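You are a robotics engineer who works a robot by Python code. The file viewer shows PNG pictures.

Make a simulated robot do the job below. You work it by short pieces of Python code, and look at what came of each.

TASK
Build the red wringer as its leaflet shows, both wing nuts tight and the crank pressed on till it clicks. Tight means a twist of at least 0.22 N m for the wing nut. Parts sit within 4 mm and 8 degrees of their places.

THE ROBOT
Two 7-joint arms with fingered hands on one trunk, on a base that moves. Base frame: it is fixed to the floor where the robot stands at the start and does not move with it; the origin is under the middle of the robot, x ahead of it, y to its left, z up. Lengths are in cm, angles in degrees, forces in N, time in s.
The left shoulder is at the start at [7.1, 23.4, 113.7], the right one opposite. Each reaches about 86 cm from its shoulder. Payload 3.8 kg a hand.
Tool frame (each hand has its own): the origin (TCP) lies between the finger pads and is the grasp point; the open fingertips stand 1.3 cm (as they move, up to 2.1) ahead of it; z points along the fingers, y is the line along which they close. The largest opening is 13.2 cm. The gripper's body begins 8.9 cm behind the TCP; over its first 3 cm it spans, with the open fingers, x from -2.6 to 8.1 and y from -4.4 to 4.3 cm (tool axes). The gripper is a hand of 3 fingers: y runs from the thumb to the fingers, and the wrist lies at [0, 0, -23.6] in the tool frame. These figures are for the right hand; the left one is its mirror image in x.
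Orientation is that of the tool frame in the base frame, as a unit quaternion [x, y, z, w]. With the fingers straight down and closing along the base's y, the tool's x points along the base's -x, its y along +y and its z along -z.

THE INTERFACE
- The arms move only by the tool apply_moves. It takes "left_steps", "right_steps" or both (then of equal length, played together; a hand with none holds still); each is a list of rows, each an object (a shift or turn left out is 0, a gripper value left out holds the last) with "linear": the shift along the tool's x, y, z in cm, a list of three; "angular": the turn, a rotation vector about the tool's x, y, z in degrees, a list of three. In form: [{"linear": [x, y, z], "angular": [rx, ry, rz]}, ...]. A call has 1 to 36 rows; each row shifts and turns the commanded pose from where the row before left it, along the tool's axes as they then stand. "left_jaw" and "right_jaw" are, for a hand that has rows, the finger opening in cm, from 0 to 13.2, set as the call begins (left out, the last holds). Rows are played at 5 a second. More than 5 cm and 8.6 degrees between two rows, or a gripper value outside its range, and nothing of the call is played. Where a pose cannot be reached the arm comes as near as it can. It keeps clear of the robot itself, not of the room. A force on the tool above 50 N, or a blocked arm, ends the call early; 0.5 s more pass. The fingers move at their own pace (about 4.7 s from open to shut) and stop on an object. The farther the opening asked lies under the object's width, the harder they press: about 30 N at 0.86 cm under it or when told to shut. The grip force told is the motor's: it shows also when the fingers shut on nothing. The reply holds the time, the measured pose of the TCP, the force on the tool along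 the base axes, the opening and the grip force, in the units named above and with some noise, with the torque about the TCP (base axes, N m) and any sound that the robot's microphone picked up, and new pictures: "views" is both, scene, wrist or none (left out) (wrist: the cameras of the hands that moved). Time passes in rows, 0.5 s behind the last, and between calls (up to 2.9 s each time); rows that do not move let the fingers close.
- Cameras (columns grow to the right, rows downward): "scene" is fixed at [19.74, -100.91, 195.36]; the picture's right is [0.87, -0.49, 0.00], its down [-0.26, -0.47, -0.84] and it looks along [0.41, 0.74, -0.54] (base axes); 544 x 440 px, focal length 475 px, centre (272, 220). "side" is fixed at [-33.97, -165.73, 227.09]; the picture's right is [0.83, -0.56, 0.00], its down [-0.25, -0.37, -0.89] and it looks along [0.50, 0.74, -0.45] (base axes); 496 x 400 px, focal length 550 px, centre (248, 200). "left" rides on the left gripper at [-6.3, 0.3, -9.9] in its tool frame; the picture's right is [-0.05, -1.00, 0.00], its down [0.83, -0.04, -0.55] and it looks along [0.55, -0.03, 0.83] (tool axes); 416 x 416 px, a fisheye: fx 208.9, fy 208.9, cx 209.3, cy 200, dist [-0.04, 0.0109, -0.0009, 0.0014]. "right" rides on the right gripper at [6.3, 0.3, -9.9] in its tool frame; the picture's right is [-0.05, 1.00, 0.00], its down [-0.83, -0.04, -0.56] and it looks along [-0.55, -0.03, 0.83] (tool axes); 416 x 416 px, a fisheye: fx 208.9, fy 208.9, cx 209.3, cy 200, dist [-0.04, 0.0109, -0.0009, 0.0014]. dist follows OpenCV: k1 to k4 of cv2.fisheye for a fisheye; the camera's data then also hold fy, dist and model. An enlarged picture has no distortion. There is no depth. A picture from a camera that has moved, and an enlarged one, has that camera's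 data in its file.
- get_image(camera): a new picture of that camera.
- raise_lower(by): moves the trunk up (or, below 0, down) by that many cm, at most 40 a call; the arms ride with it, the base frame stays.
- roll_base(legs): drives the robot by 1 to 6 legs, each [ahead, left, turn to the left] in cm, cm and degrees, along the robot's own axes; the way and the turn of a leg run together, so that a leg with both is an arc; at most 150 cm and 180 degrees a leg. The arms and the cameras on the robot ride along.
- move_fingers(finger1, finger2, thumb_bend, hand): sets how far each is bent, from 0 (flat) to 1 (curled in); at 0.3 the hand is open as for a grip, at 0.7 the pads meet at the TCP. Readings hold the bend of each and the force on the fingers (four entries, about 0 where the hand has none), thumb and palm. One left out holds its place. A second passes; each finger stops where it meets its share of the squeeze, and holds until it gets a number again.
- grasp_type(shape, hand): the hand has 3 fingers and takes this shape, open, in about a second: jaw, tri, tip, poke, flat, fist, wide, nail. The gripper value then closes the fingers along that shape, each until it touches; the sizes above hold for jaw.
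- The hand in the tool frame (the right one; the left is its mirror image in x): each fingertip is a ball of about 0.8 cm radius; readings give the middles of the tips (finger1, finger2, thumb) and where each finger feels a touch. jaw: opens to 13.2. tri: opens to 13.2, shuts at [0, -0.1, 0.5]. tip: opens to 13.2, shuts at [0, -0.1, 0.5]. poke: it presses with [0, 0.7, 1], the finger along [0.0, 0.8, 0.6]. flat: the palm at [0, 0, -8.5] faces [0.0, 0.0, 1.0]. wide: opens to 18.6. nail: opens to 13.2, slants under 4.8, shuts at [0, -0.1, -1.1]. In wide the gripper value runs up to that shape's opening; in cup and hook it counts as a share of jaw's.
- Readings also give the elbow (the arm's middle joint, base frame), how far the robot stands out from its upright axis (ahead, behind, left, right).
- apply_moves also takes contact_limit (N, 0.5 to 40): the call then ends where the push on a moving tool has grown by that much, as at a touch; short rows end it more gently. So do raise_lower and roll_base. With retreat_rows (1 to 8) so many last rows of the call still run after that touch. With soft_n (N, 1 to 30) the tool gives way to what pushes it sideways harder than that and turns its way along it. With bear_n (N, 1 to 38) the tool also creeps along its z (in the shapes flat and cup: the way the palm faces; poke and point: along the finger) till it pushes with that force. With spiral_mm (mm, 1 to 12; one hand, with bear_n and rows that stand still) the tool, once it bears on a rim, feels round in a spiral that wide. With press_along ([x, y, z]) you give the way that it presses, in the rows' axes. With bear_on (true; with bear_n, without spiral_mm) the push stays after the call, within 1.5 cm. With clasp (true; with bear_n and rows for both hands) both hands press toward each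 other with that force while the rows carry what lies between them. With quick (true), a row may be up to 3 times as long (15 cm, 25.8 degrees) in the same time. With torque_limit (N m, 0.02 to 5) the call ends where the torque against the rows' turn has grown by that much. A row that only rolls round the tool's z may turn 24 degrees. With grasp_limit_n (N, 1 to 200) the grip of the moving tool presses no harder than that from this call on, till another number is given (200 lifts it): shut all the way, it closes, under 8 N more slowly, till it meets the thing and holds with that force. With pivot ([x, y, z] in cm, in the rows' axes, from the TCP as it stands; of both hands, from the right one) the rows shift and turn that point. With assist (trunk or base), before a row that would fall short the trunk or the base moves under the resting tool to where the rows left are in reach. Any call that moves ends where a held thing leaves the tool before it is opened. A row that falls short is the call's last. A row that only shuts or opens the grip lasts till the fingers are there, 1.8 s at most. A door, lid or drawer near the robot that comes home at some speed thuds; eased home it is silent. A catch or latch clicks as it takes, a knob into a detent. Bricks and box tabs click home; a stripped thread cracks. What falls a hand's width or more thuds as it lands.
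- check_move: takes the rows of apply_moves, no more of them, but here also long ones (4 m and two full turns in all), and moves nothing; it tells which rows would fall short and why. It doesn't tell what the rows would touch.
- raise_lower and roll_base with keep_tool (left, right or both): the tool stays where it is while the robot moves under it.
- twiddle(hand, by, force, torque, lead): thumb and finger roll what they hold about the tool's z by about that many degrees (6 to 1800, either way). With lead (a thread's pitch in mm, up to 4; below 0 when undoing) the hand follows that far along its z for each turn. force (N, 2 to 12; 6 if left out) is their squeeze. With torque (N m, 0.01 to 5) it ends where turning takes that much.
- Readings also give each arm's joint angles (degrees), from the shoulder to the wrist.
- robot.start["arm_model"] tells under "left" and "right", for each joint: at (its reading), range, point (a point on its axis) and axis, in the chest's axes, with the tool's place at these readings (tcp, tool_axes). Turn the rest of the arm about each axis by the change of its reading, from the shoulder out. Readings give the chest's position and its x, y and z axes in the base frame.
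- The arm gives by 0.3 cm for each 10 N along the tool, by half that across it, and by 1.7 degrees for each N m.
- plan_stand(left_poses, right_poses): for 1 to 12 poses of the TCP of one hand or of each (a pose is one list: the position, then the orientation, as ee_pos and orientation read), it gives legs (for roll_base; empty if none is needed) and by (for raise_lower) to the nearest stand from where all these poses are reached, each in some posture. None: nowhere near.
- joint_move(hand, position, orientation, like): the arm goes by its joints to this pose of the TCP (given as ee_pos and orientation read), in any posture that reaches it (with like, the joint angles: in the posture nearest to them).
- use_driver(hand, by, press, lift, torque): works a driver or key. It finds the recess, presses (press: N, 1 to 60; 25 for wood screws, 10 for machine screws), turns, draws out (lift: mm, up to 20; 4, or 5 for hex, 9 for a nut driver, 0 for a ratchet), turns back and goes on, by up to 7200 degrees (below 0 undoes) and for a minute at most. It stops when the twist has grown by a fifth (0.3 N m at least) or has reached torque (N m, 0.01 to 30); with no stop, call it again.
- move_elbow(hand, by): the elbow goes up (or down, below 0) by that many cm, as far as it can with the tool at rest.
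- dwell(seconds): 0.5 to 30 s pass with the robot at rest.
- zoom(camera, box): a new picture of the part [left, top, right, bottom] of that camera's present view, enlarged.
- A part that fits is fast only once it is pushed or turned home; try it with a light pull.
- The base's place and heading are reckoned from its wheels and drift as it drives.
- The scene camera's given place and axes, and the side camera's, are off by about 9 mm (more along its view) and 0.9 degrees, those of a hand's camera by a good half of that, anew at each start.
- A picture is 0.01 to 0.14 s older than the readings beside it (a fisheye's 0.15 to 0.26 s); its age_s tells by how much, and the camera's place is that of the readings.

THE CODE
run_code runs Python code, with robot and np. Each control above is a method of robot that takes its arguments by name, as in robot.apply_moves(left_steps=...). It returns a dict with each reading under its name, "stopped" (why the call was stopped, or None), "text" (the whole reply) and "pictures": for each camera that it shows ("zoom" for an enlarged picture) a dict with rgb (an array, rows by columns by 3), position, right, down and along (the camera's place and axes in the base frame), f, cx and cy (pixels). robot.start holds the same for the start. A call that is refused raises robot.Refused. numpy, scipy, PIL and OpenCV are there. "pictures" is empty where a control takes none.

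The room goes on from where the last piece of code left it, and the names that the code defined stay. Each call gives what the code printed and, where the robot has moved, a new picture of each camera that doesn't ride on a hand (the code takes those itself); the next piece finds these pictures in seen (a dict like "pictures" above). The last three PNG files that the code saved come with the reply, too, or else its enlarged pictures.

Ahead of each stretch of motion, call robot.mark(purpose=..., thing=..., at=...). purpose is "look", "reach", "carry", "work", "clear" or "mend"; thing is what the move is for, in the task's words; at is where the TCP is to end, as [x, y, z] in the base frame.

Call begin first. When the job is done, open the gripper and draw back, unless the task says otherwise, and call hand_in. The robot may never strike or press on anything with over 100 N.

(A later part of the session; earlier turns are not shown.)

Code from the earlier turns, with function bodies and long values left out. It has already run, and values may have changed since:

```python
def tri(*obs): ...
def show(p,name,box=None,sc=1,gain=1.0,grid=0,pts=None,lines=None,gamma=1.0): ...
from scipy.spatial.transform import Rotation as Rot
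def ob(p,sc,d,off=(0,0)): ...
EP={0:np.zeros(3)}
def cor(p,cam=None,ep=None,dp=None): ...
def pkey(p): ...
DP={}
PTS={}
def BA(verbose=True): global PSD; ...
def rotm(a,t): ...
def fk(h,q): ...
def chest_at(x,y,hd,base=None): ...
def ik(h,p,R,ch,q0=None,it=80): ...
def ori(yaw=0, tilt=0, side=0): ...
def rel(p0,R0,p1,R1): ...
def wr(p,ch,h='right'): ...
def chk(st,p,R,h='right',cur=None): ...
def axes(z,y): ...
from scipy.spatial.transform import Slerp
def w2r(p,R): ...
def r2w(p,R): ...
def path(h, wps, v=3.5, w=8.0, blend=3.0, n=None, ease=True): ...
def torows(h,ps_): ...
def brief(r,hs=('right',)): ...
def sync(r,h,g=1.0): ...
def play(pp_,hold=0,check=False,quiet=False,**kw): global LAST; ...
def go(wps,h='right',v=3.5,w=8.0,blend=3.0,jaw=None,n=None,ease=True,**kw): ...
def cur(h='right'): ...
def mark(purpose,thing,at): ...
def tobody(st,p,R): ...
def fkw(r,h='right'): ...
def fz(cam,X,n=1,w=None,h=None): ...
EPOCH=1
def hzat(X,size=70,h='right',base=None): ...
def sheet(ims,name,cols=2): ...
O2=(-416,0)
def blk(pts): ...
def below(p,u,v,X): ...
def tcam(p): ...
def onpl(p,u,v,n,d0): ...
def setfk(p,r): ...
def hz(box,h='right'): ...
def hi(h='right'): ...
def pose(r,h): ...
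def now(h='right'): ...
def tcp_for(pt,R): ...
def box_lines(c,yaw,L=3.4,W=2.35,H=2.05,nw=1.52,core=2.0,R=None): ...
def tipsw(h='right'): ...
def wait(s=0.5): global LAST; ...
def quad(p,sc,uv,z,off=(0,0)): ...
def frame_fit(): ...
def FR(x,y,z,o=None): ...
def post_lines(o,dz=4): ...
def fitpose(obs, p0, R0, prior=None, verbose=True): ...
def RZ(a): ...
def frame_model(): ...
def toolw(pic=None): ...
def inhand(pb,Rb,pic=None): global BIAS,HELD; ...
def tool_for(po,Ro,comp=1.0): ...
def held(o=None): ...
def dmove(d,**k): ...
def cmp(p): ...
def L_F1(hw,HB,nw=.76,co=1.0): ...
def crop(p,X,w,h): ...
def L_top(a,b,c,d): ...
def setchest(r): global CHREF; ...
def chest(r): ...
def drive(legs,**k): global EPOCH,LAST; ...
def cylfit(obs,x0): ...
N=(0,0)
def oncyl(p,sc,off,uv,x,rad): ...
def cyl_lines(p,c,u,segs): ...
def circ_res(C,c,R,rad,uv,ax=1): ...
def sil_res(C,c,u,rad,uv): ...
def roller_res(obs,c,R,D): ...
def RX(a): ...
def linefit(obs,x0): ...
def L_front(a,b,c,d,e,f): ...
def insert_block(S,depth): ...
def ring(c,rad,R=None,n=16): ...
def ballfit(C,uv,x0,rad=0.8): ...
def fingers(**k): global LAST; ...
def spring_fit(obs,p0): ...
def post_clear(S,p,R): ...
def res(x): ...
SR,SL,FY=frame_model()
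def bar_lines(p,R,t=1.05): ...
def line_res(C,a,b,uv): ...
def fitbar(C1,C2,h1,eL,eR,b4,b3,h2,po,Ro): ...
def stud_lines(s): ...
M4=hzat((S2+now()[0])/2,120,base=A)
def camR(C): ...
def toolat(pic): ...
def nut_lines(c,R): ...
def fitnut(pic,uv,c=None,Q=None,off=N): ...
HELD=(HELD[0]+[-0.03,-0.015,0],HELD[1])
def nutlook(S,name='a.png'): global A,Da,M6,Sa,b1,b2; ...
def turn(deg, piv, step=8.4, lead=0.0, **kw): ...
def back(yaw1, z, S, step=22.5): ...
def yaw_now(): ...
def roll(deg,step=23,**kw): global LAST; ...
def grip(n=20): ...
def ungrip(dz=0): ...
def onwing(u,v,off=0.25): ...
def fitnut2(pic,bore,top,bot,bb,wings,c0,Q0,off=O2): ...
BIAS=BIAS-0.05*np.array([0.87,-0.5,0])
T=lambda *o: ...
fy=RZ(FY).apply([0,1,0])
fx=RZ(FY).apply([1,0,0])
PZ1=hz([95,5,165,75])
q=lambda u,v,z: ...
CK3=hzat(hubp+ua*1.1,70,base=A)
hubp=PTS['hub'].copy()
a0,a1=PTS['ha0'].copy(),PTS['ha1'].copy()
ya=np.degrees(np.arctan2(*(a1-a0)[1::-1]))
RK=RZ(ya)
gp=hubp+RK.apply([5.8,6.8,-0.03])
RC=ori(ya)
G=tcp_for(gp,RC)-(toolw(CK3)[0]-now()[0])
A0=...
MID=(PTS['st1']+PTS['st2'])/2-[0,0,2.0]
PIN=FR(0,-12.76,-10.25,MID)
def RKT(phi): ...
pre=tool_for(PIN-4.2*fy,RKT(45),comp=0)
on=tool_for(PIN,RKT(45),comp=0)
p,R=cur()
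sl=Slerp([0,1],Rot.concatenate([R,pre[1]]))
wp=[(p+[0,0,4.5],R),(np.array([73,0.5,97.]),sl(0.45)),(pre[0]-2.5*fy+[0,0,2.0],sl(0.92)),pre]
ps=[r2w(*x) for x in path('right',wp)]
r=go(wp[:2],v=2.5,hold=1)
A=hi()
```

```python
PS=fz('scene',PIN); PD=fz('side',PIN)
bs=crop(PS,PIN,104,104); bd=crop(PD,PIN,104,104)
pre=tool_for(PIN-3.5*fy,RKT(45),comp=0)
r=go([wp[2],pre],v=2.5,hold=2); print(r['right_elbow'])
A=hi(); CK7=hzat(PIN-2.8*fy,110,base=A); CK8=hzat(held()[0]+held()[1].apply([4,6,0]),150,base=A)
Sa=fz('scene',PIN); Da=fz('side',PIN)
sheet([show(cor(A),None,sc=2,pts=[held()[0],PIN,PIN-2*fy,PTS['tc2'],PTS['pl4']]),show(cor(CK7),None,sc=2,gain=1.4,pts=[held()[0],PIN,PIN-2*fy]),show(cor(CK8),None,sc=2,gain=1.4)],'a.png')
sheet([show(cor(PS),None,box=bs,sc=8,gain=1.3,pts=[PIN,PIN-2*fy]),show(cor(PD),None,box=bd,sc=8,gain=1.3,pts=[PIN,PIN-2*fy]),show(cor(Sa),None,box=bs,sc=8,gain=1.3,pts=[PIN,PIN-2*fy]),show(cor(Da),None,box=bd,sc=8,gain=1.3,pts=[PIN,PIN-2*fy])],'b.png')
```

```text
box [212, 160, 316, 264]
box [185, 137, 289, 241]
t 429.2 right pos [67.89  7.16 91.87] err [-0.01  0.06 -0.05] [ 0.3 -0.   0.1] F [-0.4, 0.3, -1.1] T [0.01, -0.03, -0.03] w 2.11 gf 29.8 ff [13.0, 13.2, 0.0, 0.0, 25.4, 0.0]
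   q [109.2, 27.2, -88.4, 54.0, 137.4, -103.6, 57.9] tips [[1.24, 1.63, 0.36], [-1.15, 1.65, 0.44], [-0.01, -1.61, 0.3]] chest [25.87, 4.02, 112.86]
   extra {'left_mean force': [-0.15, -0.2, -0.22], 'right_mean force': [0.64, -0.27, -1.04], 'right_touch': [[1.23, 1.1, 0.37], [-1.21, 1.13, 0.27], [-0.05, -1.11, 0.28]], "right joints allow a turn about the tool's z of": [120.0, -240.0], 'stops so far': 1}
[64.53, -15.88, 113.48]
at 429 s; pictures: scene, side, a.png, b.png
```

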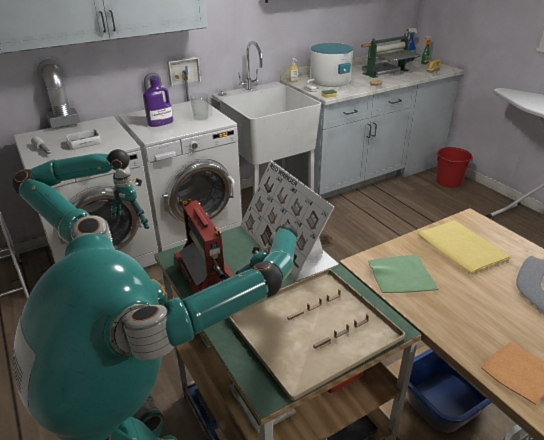

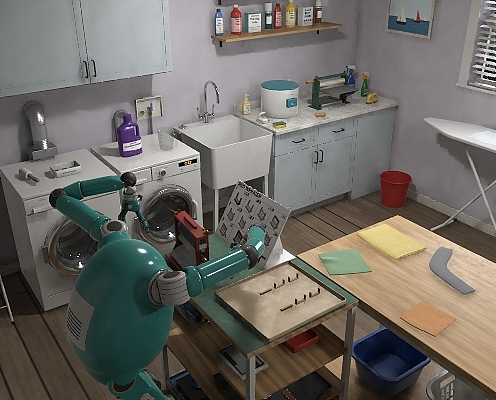

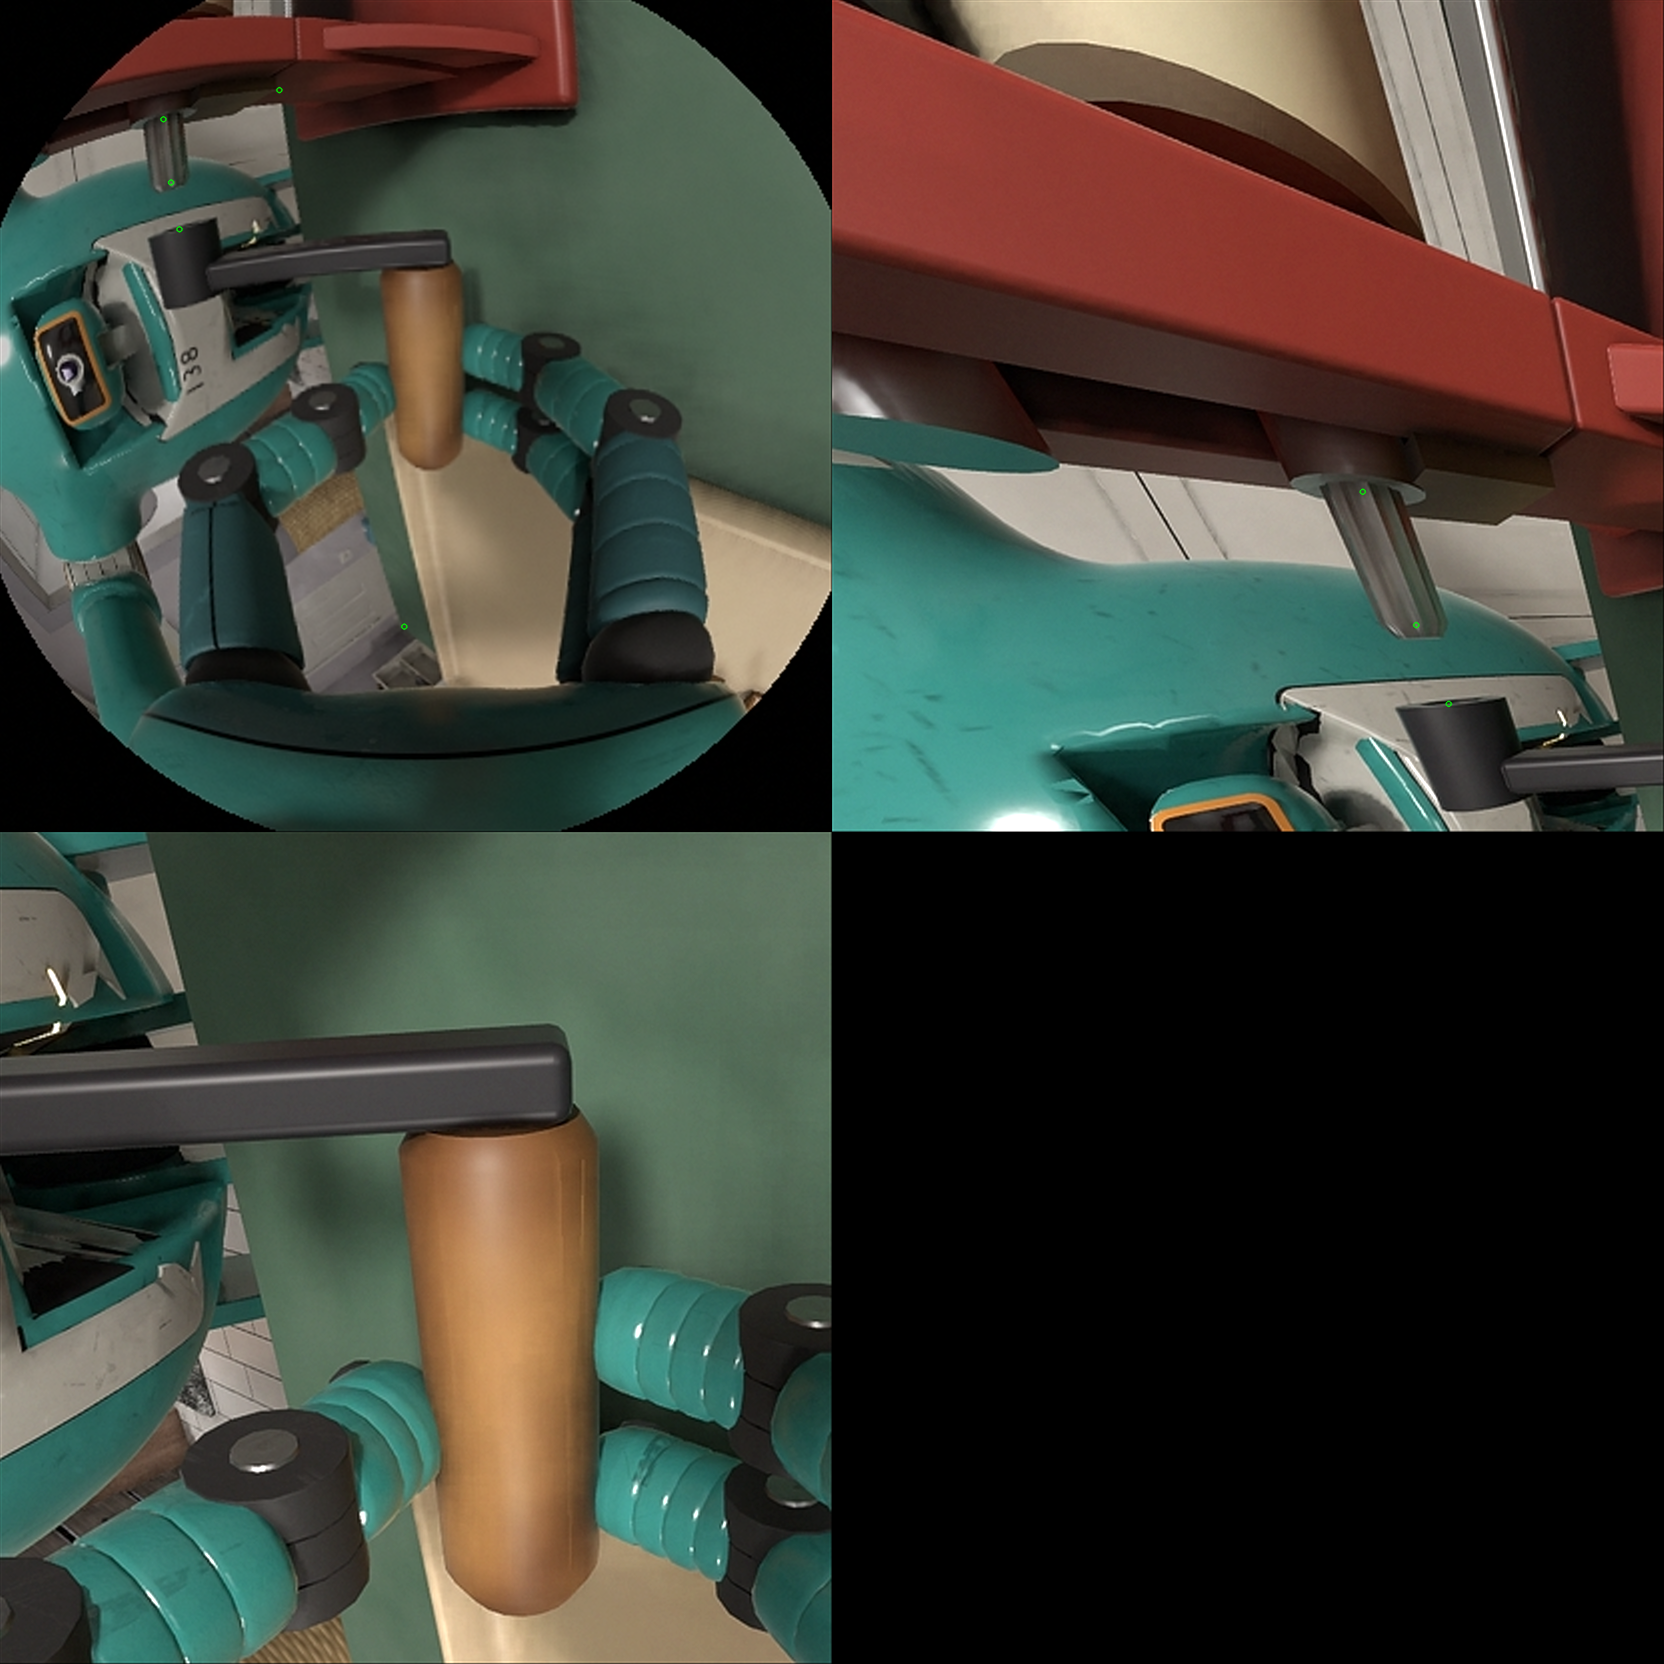

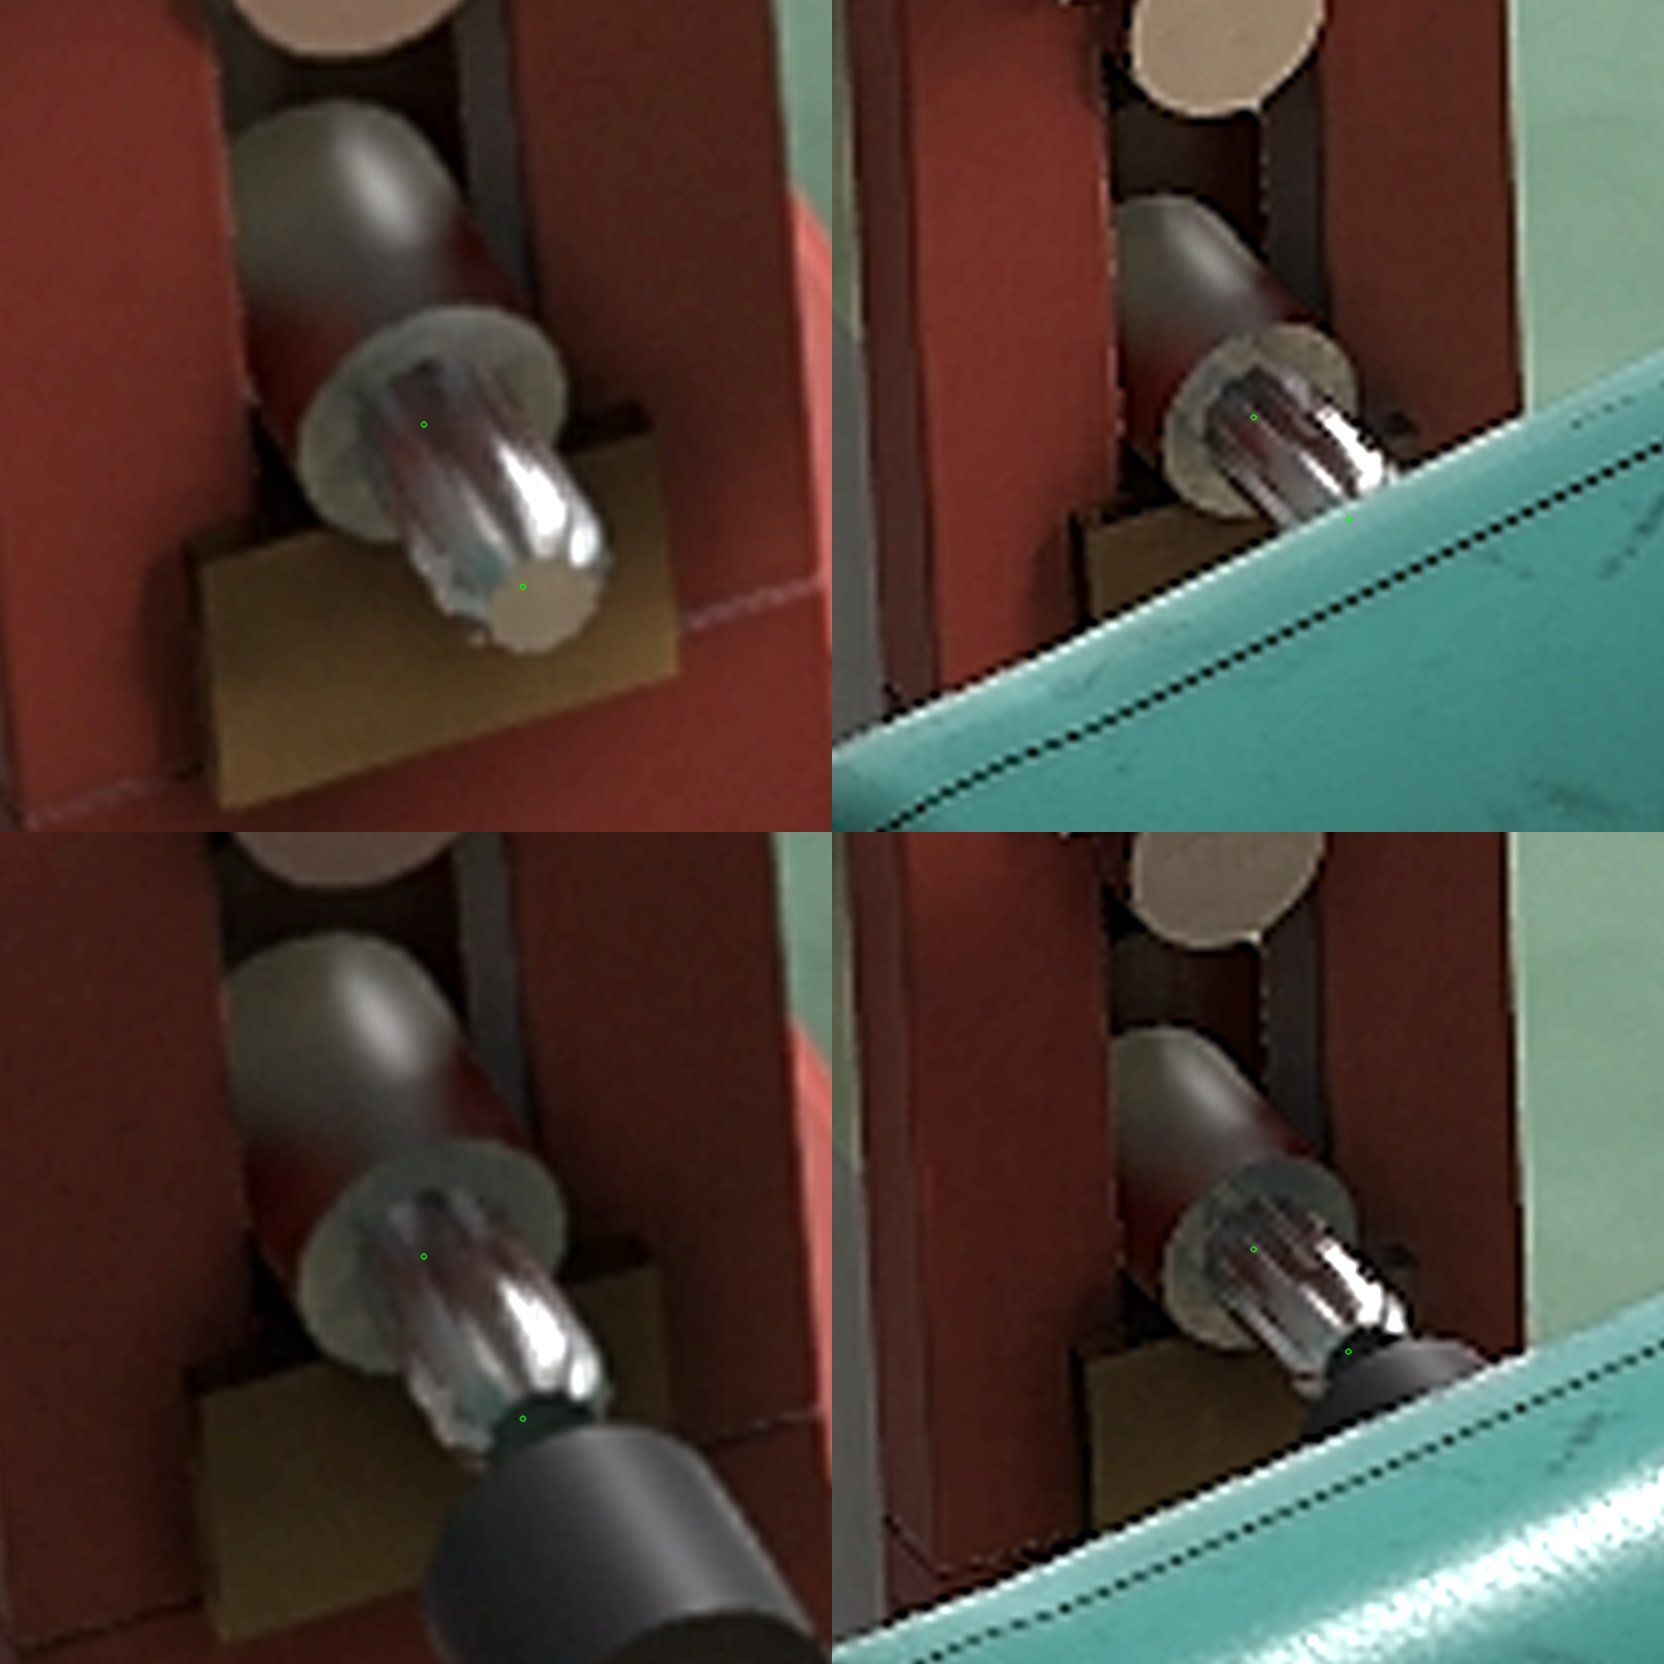

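```python
ob(PS,8,{'pt':(546,605),'psh':(432,424)},bs[:2]); ob(PD,8,{'psh':(427,421)},bd[:2])
ob(CK7,2,{'pt':(1420,637),'psh':(1358,489)},O2); ob(PZ1,2,{'pt':(566,723)}); ob(M4,2,{'pt':(1432,100)},O2)
BA(False); print(EP[EPOCH].round(2),DP[pkey(CK7)].round(2))
for k in('pt','psh'): print(k,RZ(-FY).apply(PTS[k]-PIN).round(2))
CK9=hzat(PIN-3.6*fy,70,base=A)
po,Ro=held()
def crank_lines(p,R):
    Rr=R*Rot.from_euler('y',90,degrees=True); L=[]
    for a,b,rad in((0,0,1.12),(2.22,0,1.12),(0,0,.63),(2.22,0,.63),(2.35,6.8,1.15),(8.1,6.8,1.15)): L+=ring(p+R.apply([a,b,0]),rad,Rr,32)[::2]
    return L
def pin_lines():
    Rr=RZ(FY)*Rot.from_euler('x',90,degrees=True); return ring(PTS['pt'],0.41,Rr,24)+ring(PTS['psh'],0.97,Rr,32)
bs2=crop(Sa,PIN-3*fy,104,104)
sheet([show(cor(CK9),None,sc=2,gain=1.5),show(cor(CK9),None,sc=2,gain=1.5,lines=crank_lines(po,Ro)+pin_lines()),show(cor(Sa),None,box=bs2,sc=8,gain=1.8),show(cor(Sa),None,box=bs2,sc=8,gain=1.8,lines=crank_lines(po,Ro)+pin_lines())],'a.png')
```

```text
[ 0.28  0.13 -0.29] [ 0.01  0.03 -0.08 -0.   -0.04 -0.01]
pt [ 0.13 -2.17 -0.05]
psh [ 0.07  0.05 -0.02]
box [231, 191, 335, 295]
at 429 s; pictures: a.png
```

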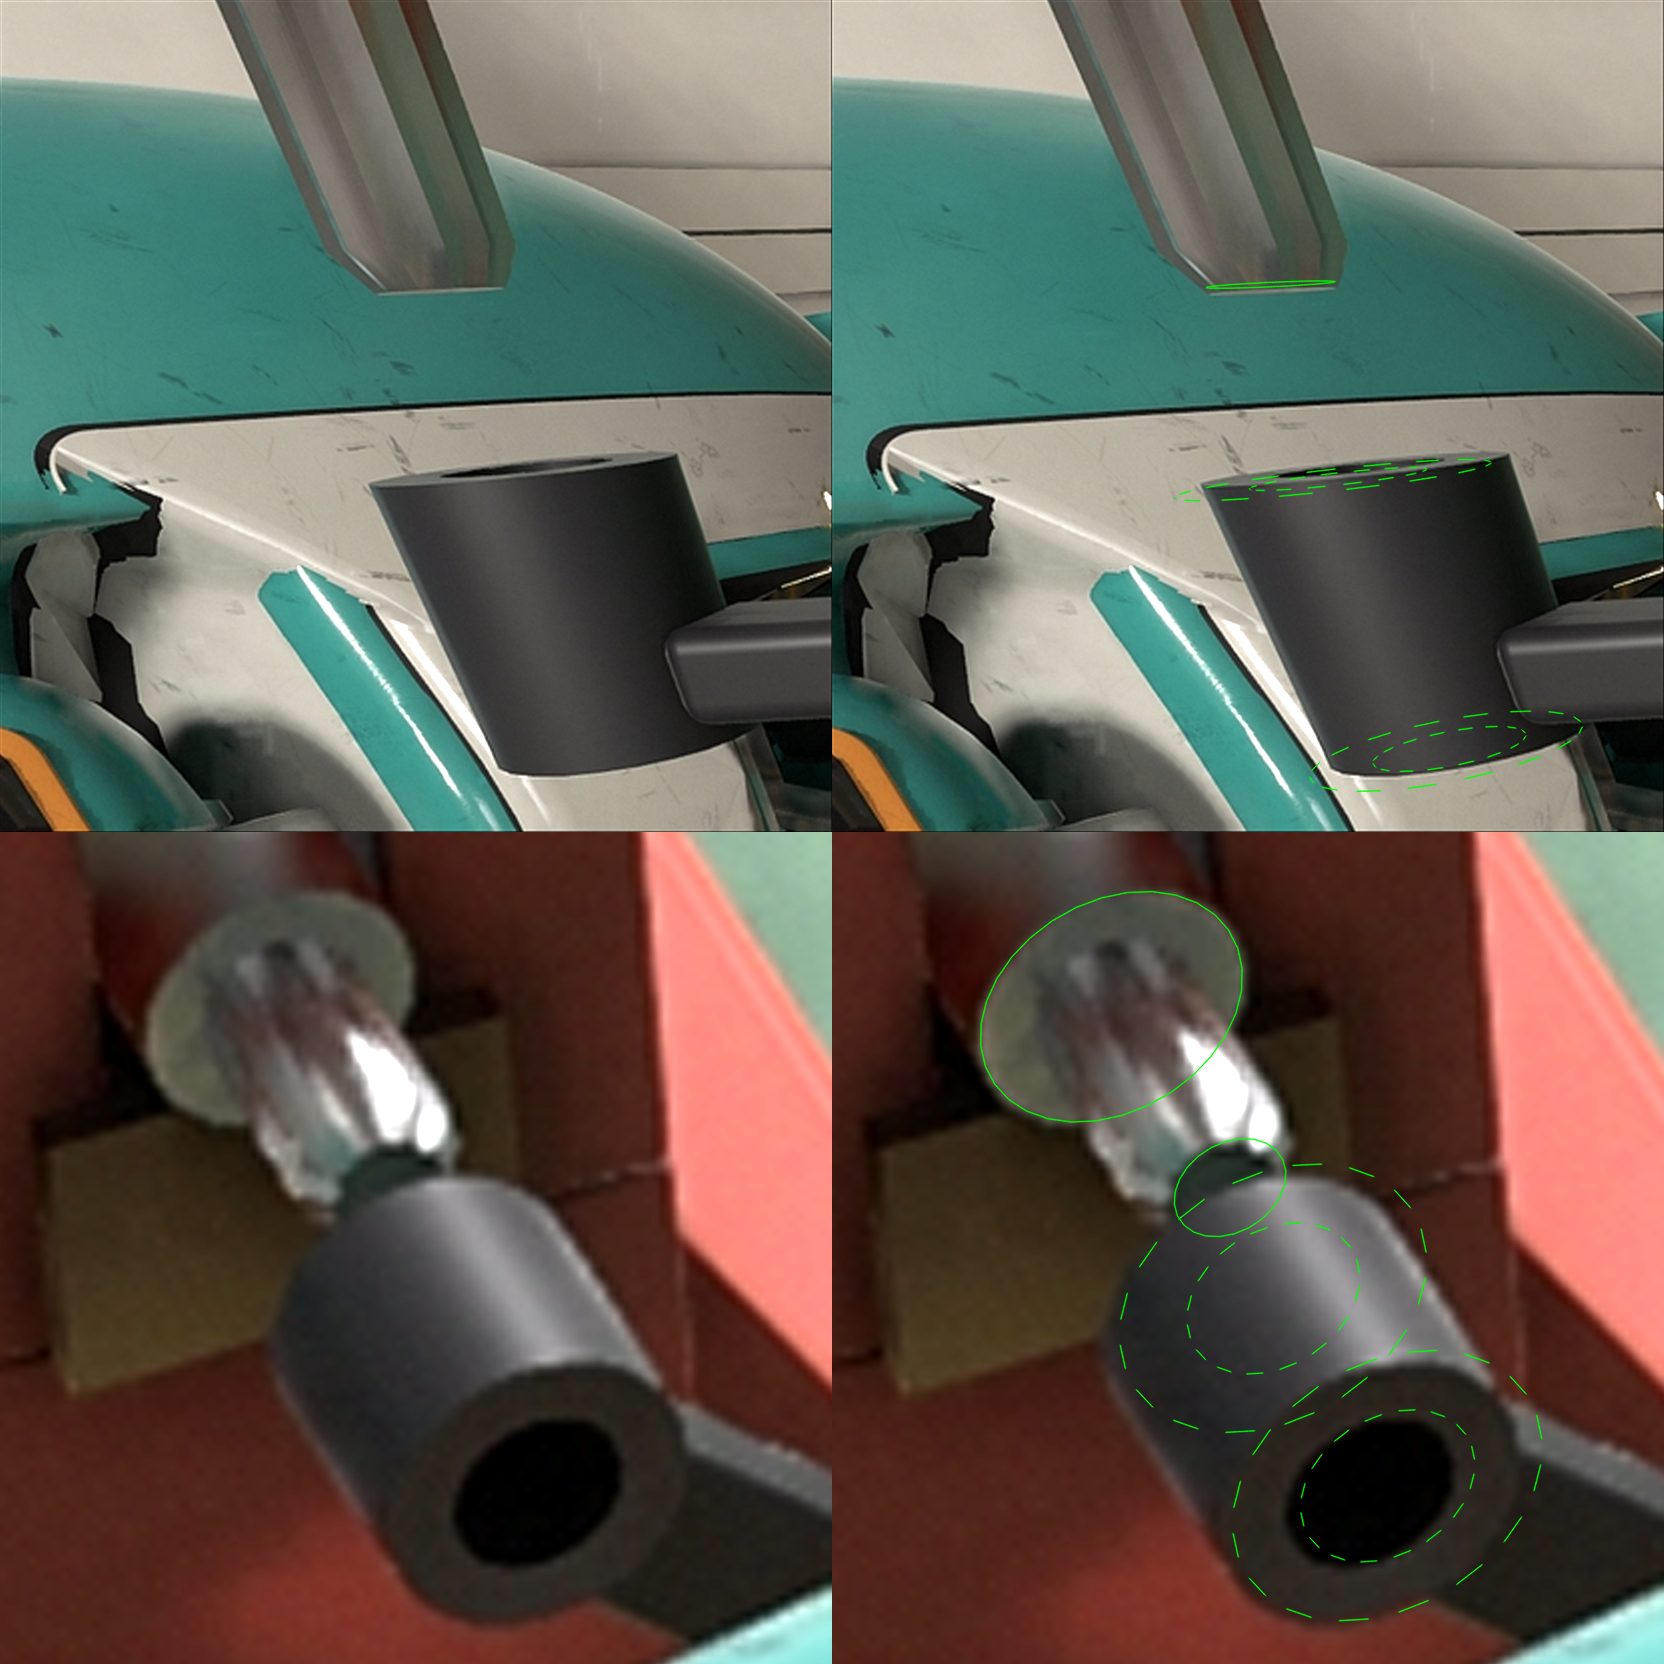

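```python
ob(CK9,2,{'pt':(442,291)}); BA(False)
pk,Rk=fitpose([(cor(CK9),2,N,[((0,0,0),526,469),((2.22,0,0),627,746)]),(cor(Sa),8,bs2[:2],[((2.22,0,0),538,660)]),(cor(CK8),2,N,[((2.35,6.8,0),499,309),((8.11,6.8,0),521,721),((1.64,7.58,0.45),569,250)])],po,Ro,prior=[.3,.3,.3,3,3,3])
PT=PTS['pt'].copy(); PSH=PTS['psh'].copy()
print(RZ(-FY).apply(pk-PT).round(2),np.degrees((RKT(45).inv()*Rk).as_rotvec()).round(2))
inhand(pk,Rk,CK9)
PHI=46.5
print(np.degrees((RKT(PHI).inv()*Rk).as_rotvec()).round(2))
PHI=45-np.degrees((RKT(45).inv()*Rk).as_rotvec())[0]
r=go([tool_for(PT-0.3*fy,RKT(PHI))],v=0.5,hold=2,contact_limit=3)
def cranklook(name='a.png'):
    global A,CK9,CK8,Sa,bs2,po,Ro
    po,Ro=held(); print('mouth rel pin tip',RZ(-FY).apply(po-PT).round(2),np.degrees((RKT(PHI).inv()*Ro).as_rotvec()).round(2))
    A=hi(); CK9=hzat(po-0.2*fy,80,base=A); CK8=hzat(po+Ro.apply([4,6,0]),150,base=A); Sa=fz('scene',PIN); bs2=crop(Sa,PIN-2*fy,104,104)
    L=crank_lines(po,Ro)+pin_lines()
    sheet([show(cor(CK9),None,sc=2,gain=1.5),show(cor(CK9),None,sc=2,gain=1.5,lines=L),show(cor(Sa),None,box=bs2,sc=8,gain=1.8),show(cor(Sa),None,box=bs2,sc=8,gain=1.8,lines=L)],name)
cranklook()
```

```text
fit rms 1.66 max 4.1 sd [0.02 0.01 0.02 0.42 0.79 0.35]
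[-0.14 -1.23 -0.11] [-0.78 -1.49  0.43]
held [ 5.79 -6.82  0.36] bias [ 0.01  0.04 -0.1 ]
[ 0.72 -1.49  0.41]
t 430.2 right pos [67.92  7.99 91.88] err [-0.04  0.01 -0.07] [-0.2 -0.1  0.4] F [-0.9, -0.4, 0.4] T [-0.04, 0.01, 0.01] w 2.11 gf 30.0 ff [13.0, 13.2, 0.0, 0.0, 25.5, 0.0]
   q [109.2, 26.5, -88.0, 53.3, 137.6, -102.9, 58.8] tips [[1.24, 1.63, 0.36], [-1.15, 1.65, 0.44], [-0.01, -1.61, 0.3]] chest [25.88, 4.03, 112.86]
   extra {'left_mean force': [-0.38, -0.16, 0.66], 'right_mean force': [-0.06, 0.31, -0.98], 'right_touch': [[1.17, 1.11, 0.38], [-1.17, 1.22, 0.34], [0.02, -1.04, 0.28]], "right joints allow a turn about the tool's z of": [120.0, -240.0], 'stops so far': 1}
mouth rel pin tip [-0.06 -0.34 -0.08] [ 0.09 -0.52 -0.13]
box [225, 181, 329, 285]
at 430 s; pictures: scene, side, a.png
```

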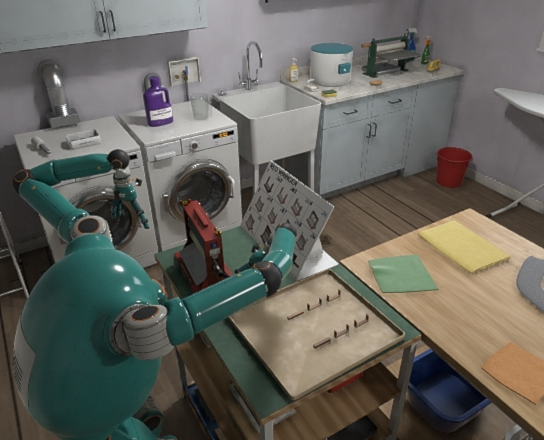

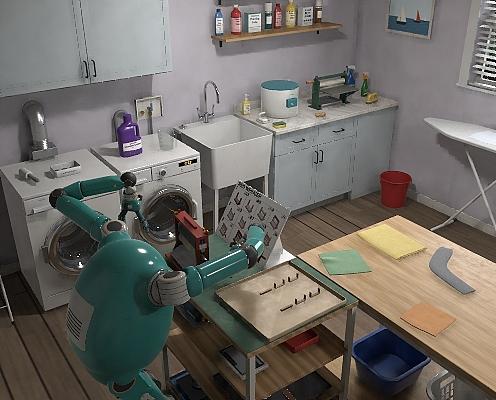

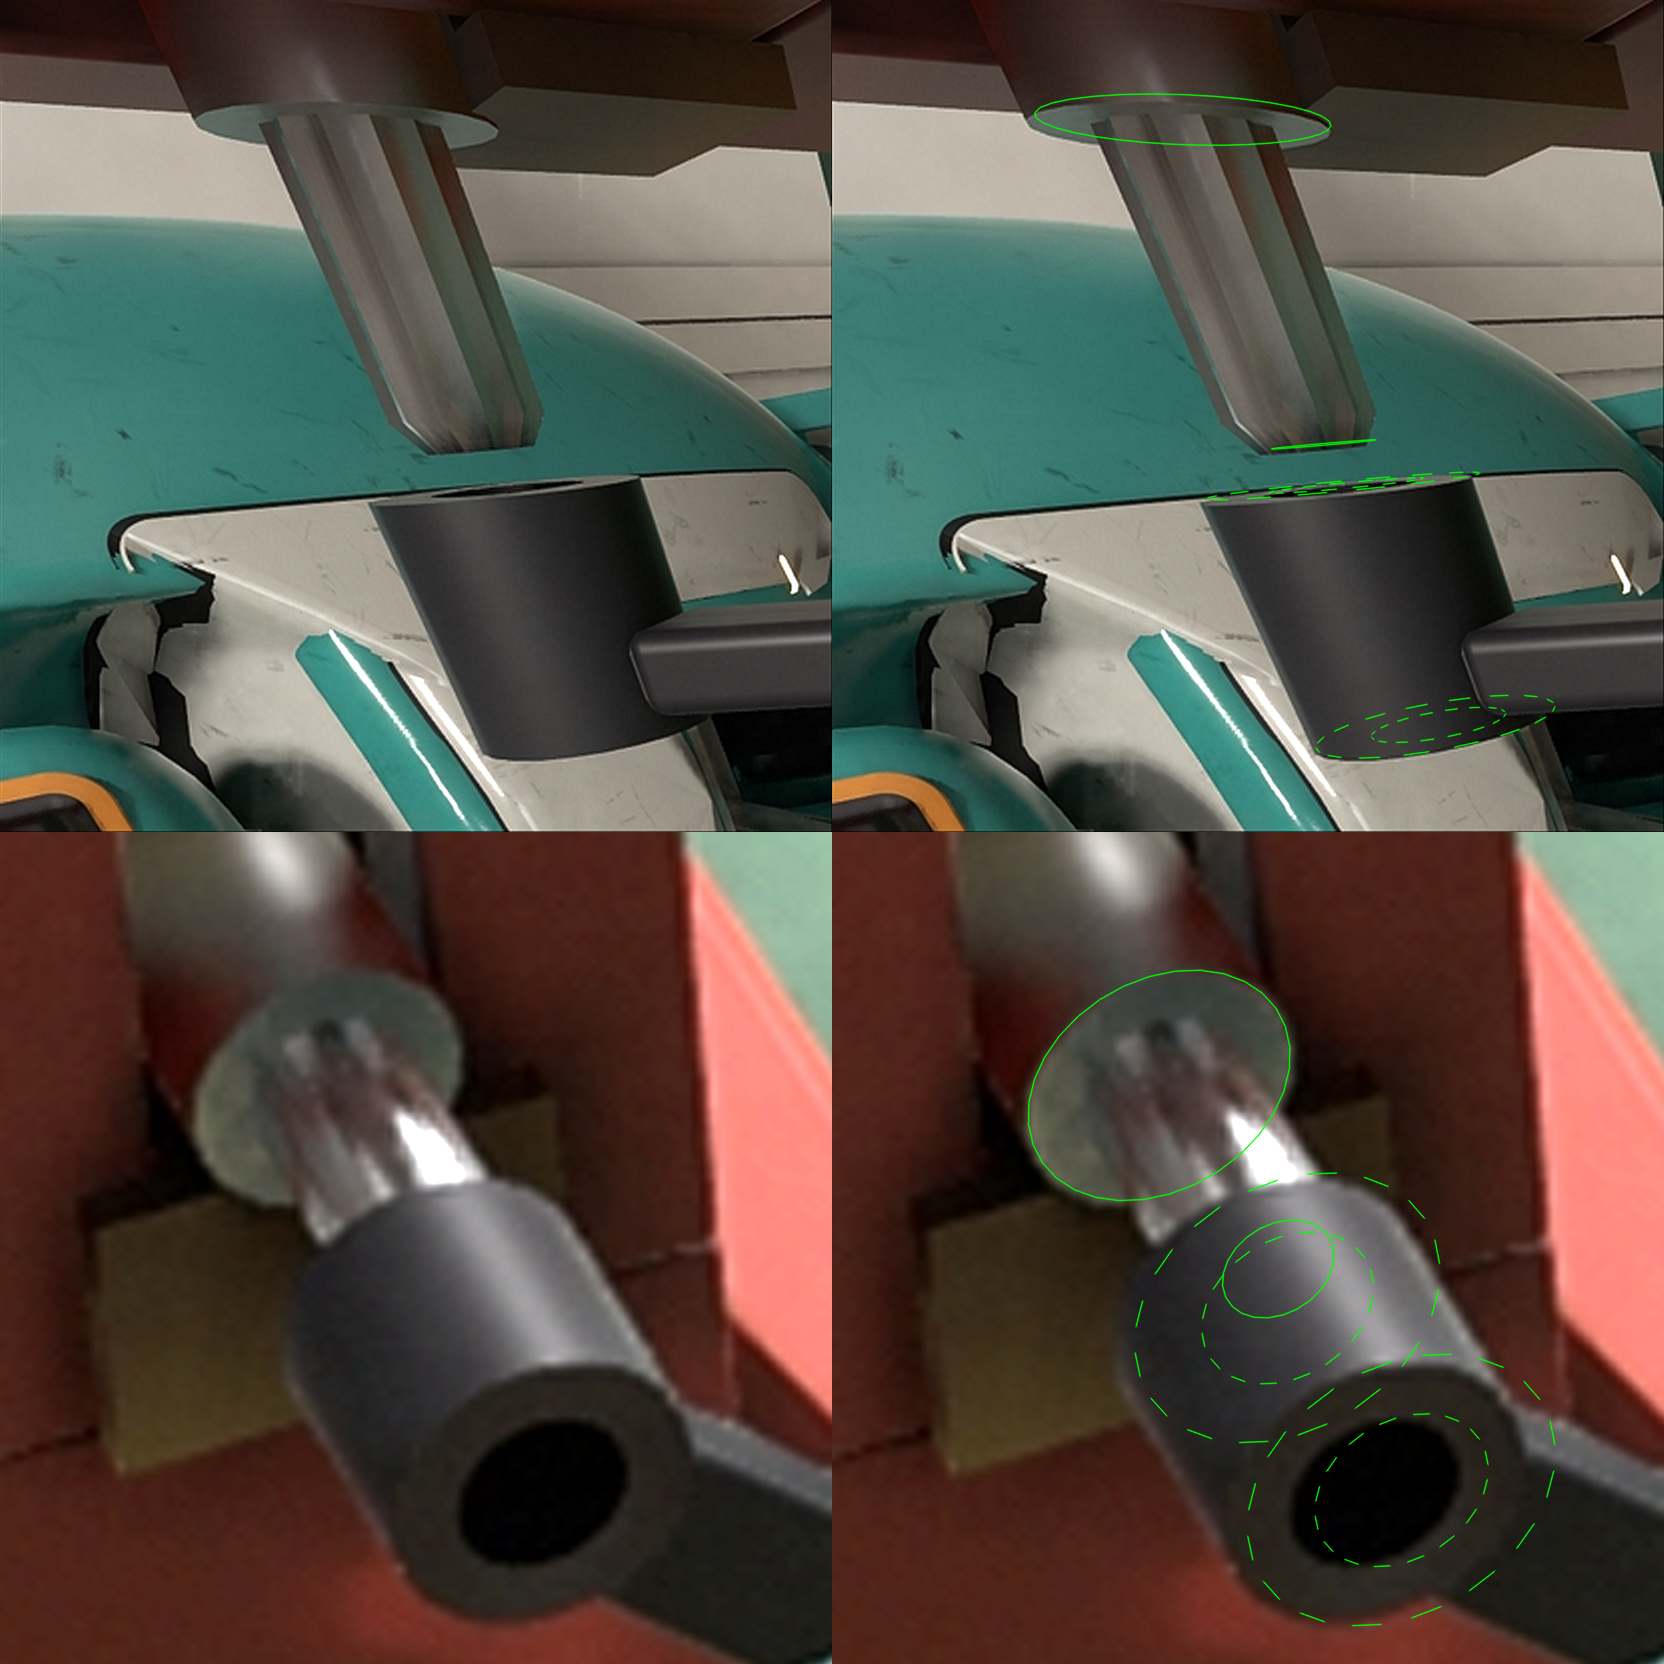

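```python
ob(CK9,2,{'pt':(482,451),'psh':(347,126)}); BA(False); PT=PTS['pt'].copy(); PSH=PTS['psh'].copy()
hr,e=tri((cor(CK9),598/2,734/2),(cor(Sa),543/8+bs2[0],660/8+bs2[1])); print(e)
po,Ro=held(); d=hr-(po+Ro.apply([2.22,0,0])); print('bias change',d.round(2))
BIAS=BIAS+d
po,Ro=held(); print('mouth rel pin tip',RZ(-FY).apply(po-PT).round(2),'axis',RZ(-FY).apply(PT-PSH).round(2))
assert np.linalg.norm(d)<0.4
AX=PT-0.02*fx
r=go([tool_for(AX-0.2*fy,RKT(PHI)),tool_for(AX+0.12*fy,RKT(PHI))],v=0.15,blend=0.03,contact_limit=3)
cranklook()
```

```text
[0.05, 0.05]
bias change [-0.19 -0.05  0.06]
mouth rel pin tip [-0.25 -0.39 -0.06] axis [ 0.06 -2.25 -0.03]
t 431.7 right pos [68.16  8.51 91.98] err [-0.02  0.02  0.02] [ 0.  -0.   0.2] F [-0.6, 0.5, -2.1] T [-0.04, -0.02, 0.01] w 2.1 gf 29.6 ff [13.2, 13.3, 0.0, 0.0, 25.7, 0.0]
   q [109.1, 25.7, -87.5, 51.7, 137.7, -103.1, 58.5] tips [[1.24, 1.63, 0.36], [-1.15, 1.65, 0.44], [-0.01, -1.61, 0.3]] chest [25.88, 4.03, 112.86]
   extra {'right_touch': [[1.24, 1.08, 0.47], [-1.22, 1.15, 0.22], [-0.02, -1.21, 0.32]], "right joints allow a turn about the tool's z of": [120.0, -240.0], 'stops so far': 1}
mouth rel pin tip [0.02 0.13 0.12] [-0.07  0.27  0.  ]
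box [225, 181, 329, 285]
at 432 s; pictures: scene, side, a.png
```

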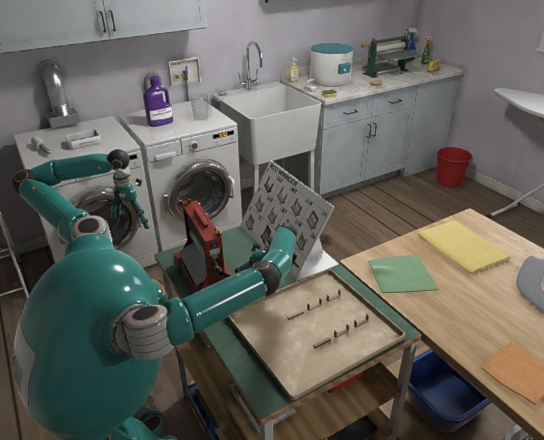

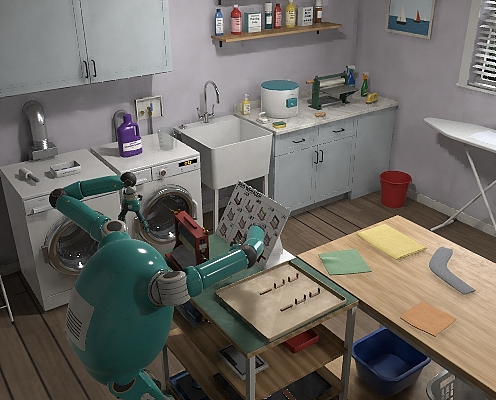

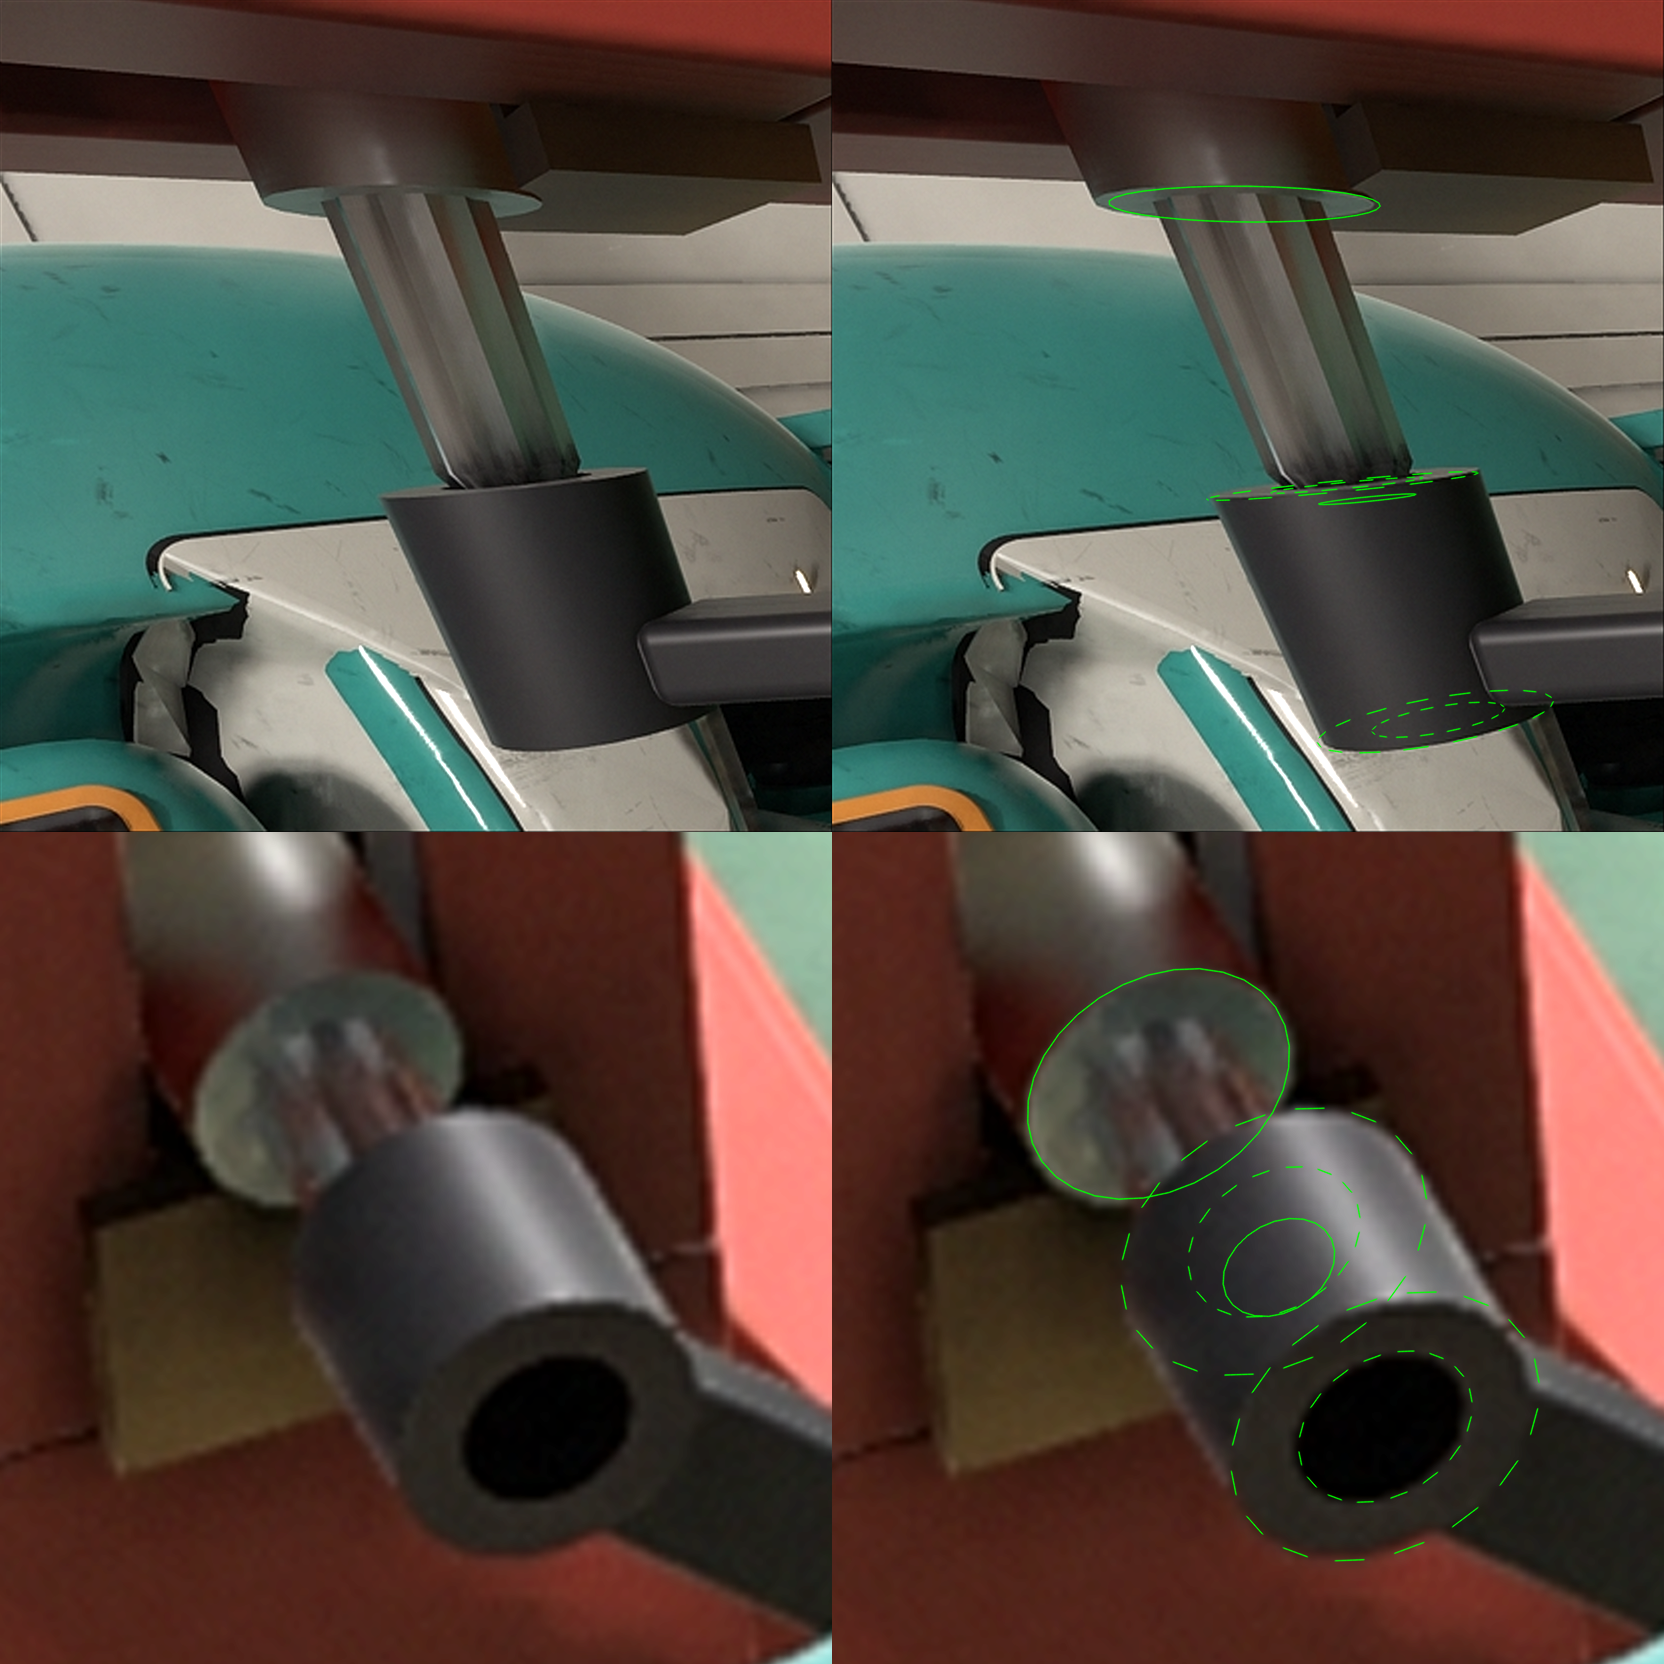

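```python
r=dmove([[0,0.15,-0.03],[-0.04,2.1,-0.02]],v=0.18,blend=0.02,contact_limit=3.5)
cranklook()
```

```text
t 434.5 right pos [68.25 10.42 91.86] err [-0.04 -0.16 -0.08] [-0.1  0.1  0.2] F [0.3, -1.9, -1.8] T [-0.02, 0.01, 0.1] w 2.1 gf 29.3 ff [13.1, 13.3, 0.0, 0.0, 25.6, 0.0]
   q [109.4, 21.4, -87.0, 46.1, 137.3, -104.5, 58.0] tips [[1.24, 1.63, 0.36], [-1.15, 1.65, 0.44], [0.01, -1.68, 0.24]] chest [25.88, 4.0, 112.86]
   extra {'right_touch': [[1.15, 1.07, 0.44], [-1.14, 1.06, 0.3], [0.03, -1.09, 0.29]], "right joints allow a turn about the tool's z of": [120.0, -230.0], 'stops so far': 1}
mouth rel pin tip [-0.02  2.06 -0.  ] [-0.16  0.18 -0.04]
box [225, 181, 329, 285]
at 435 s; pictures: scene, side, a.png
```

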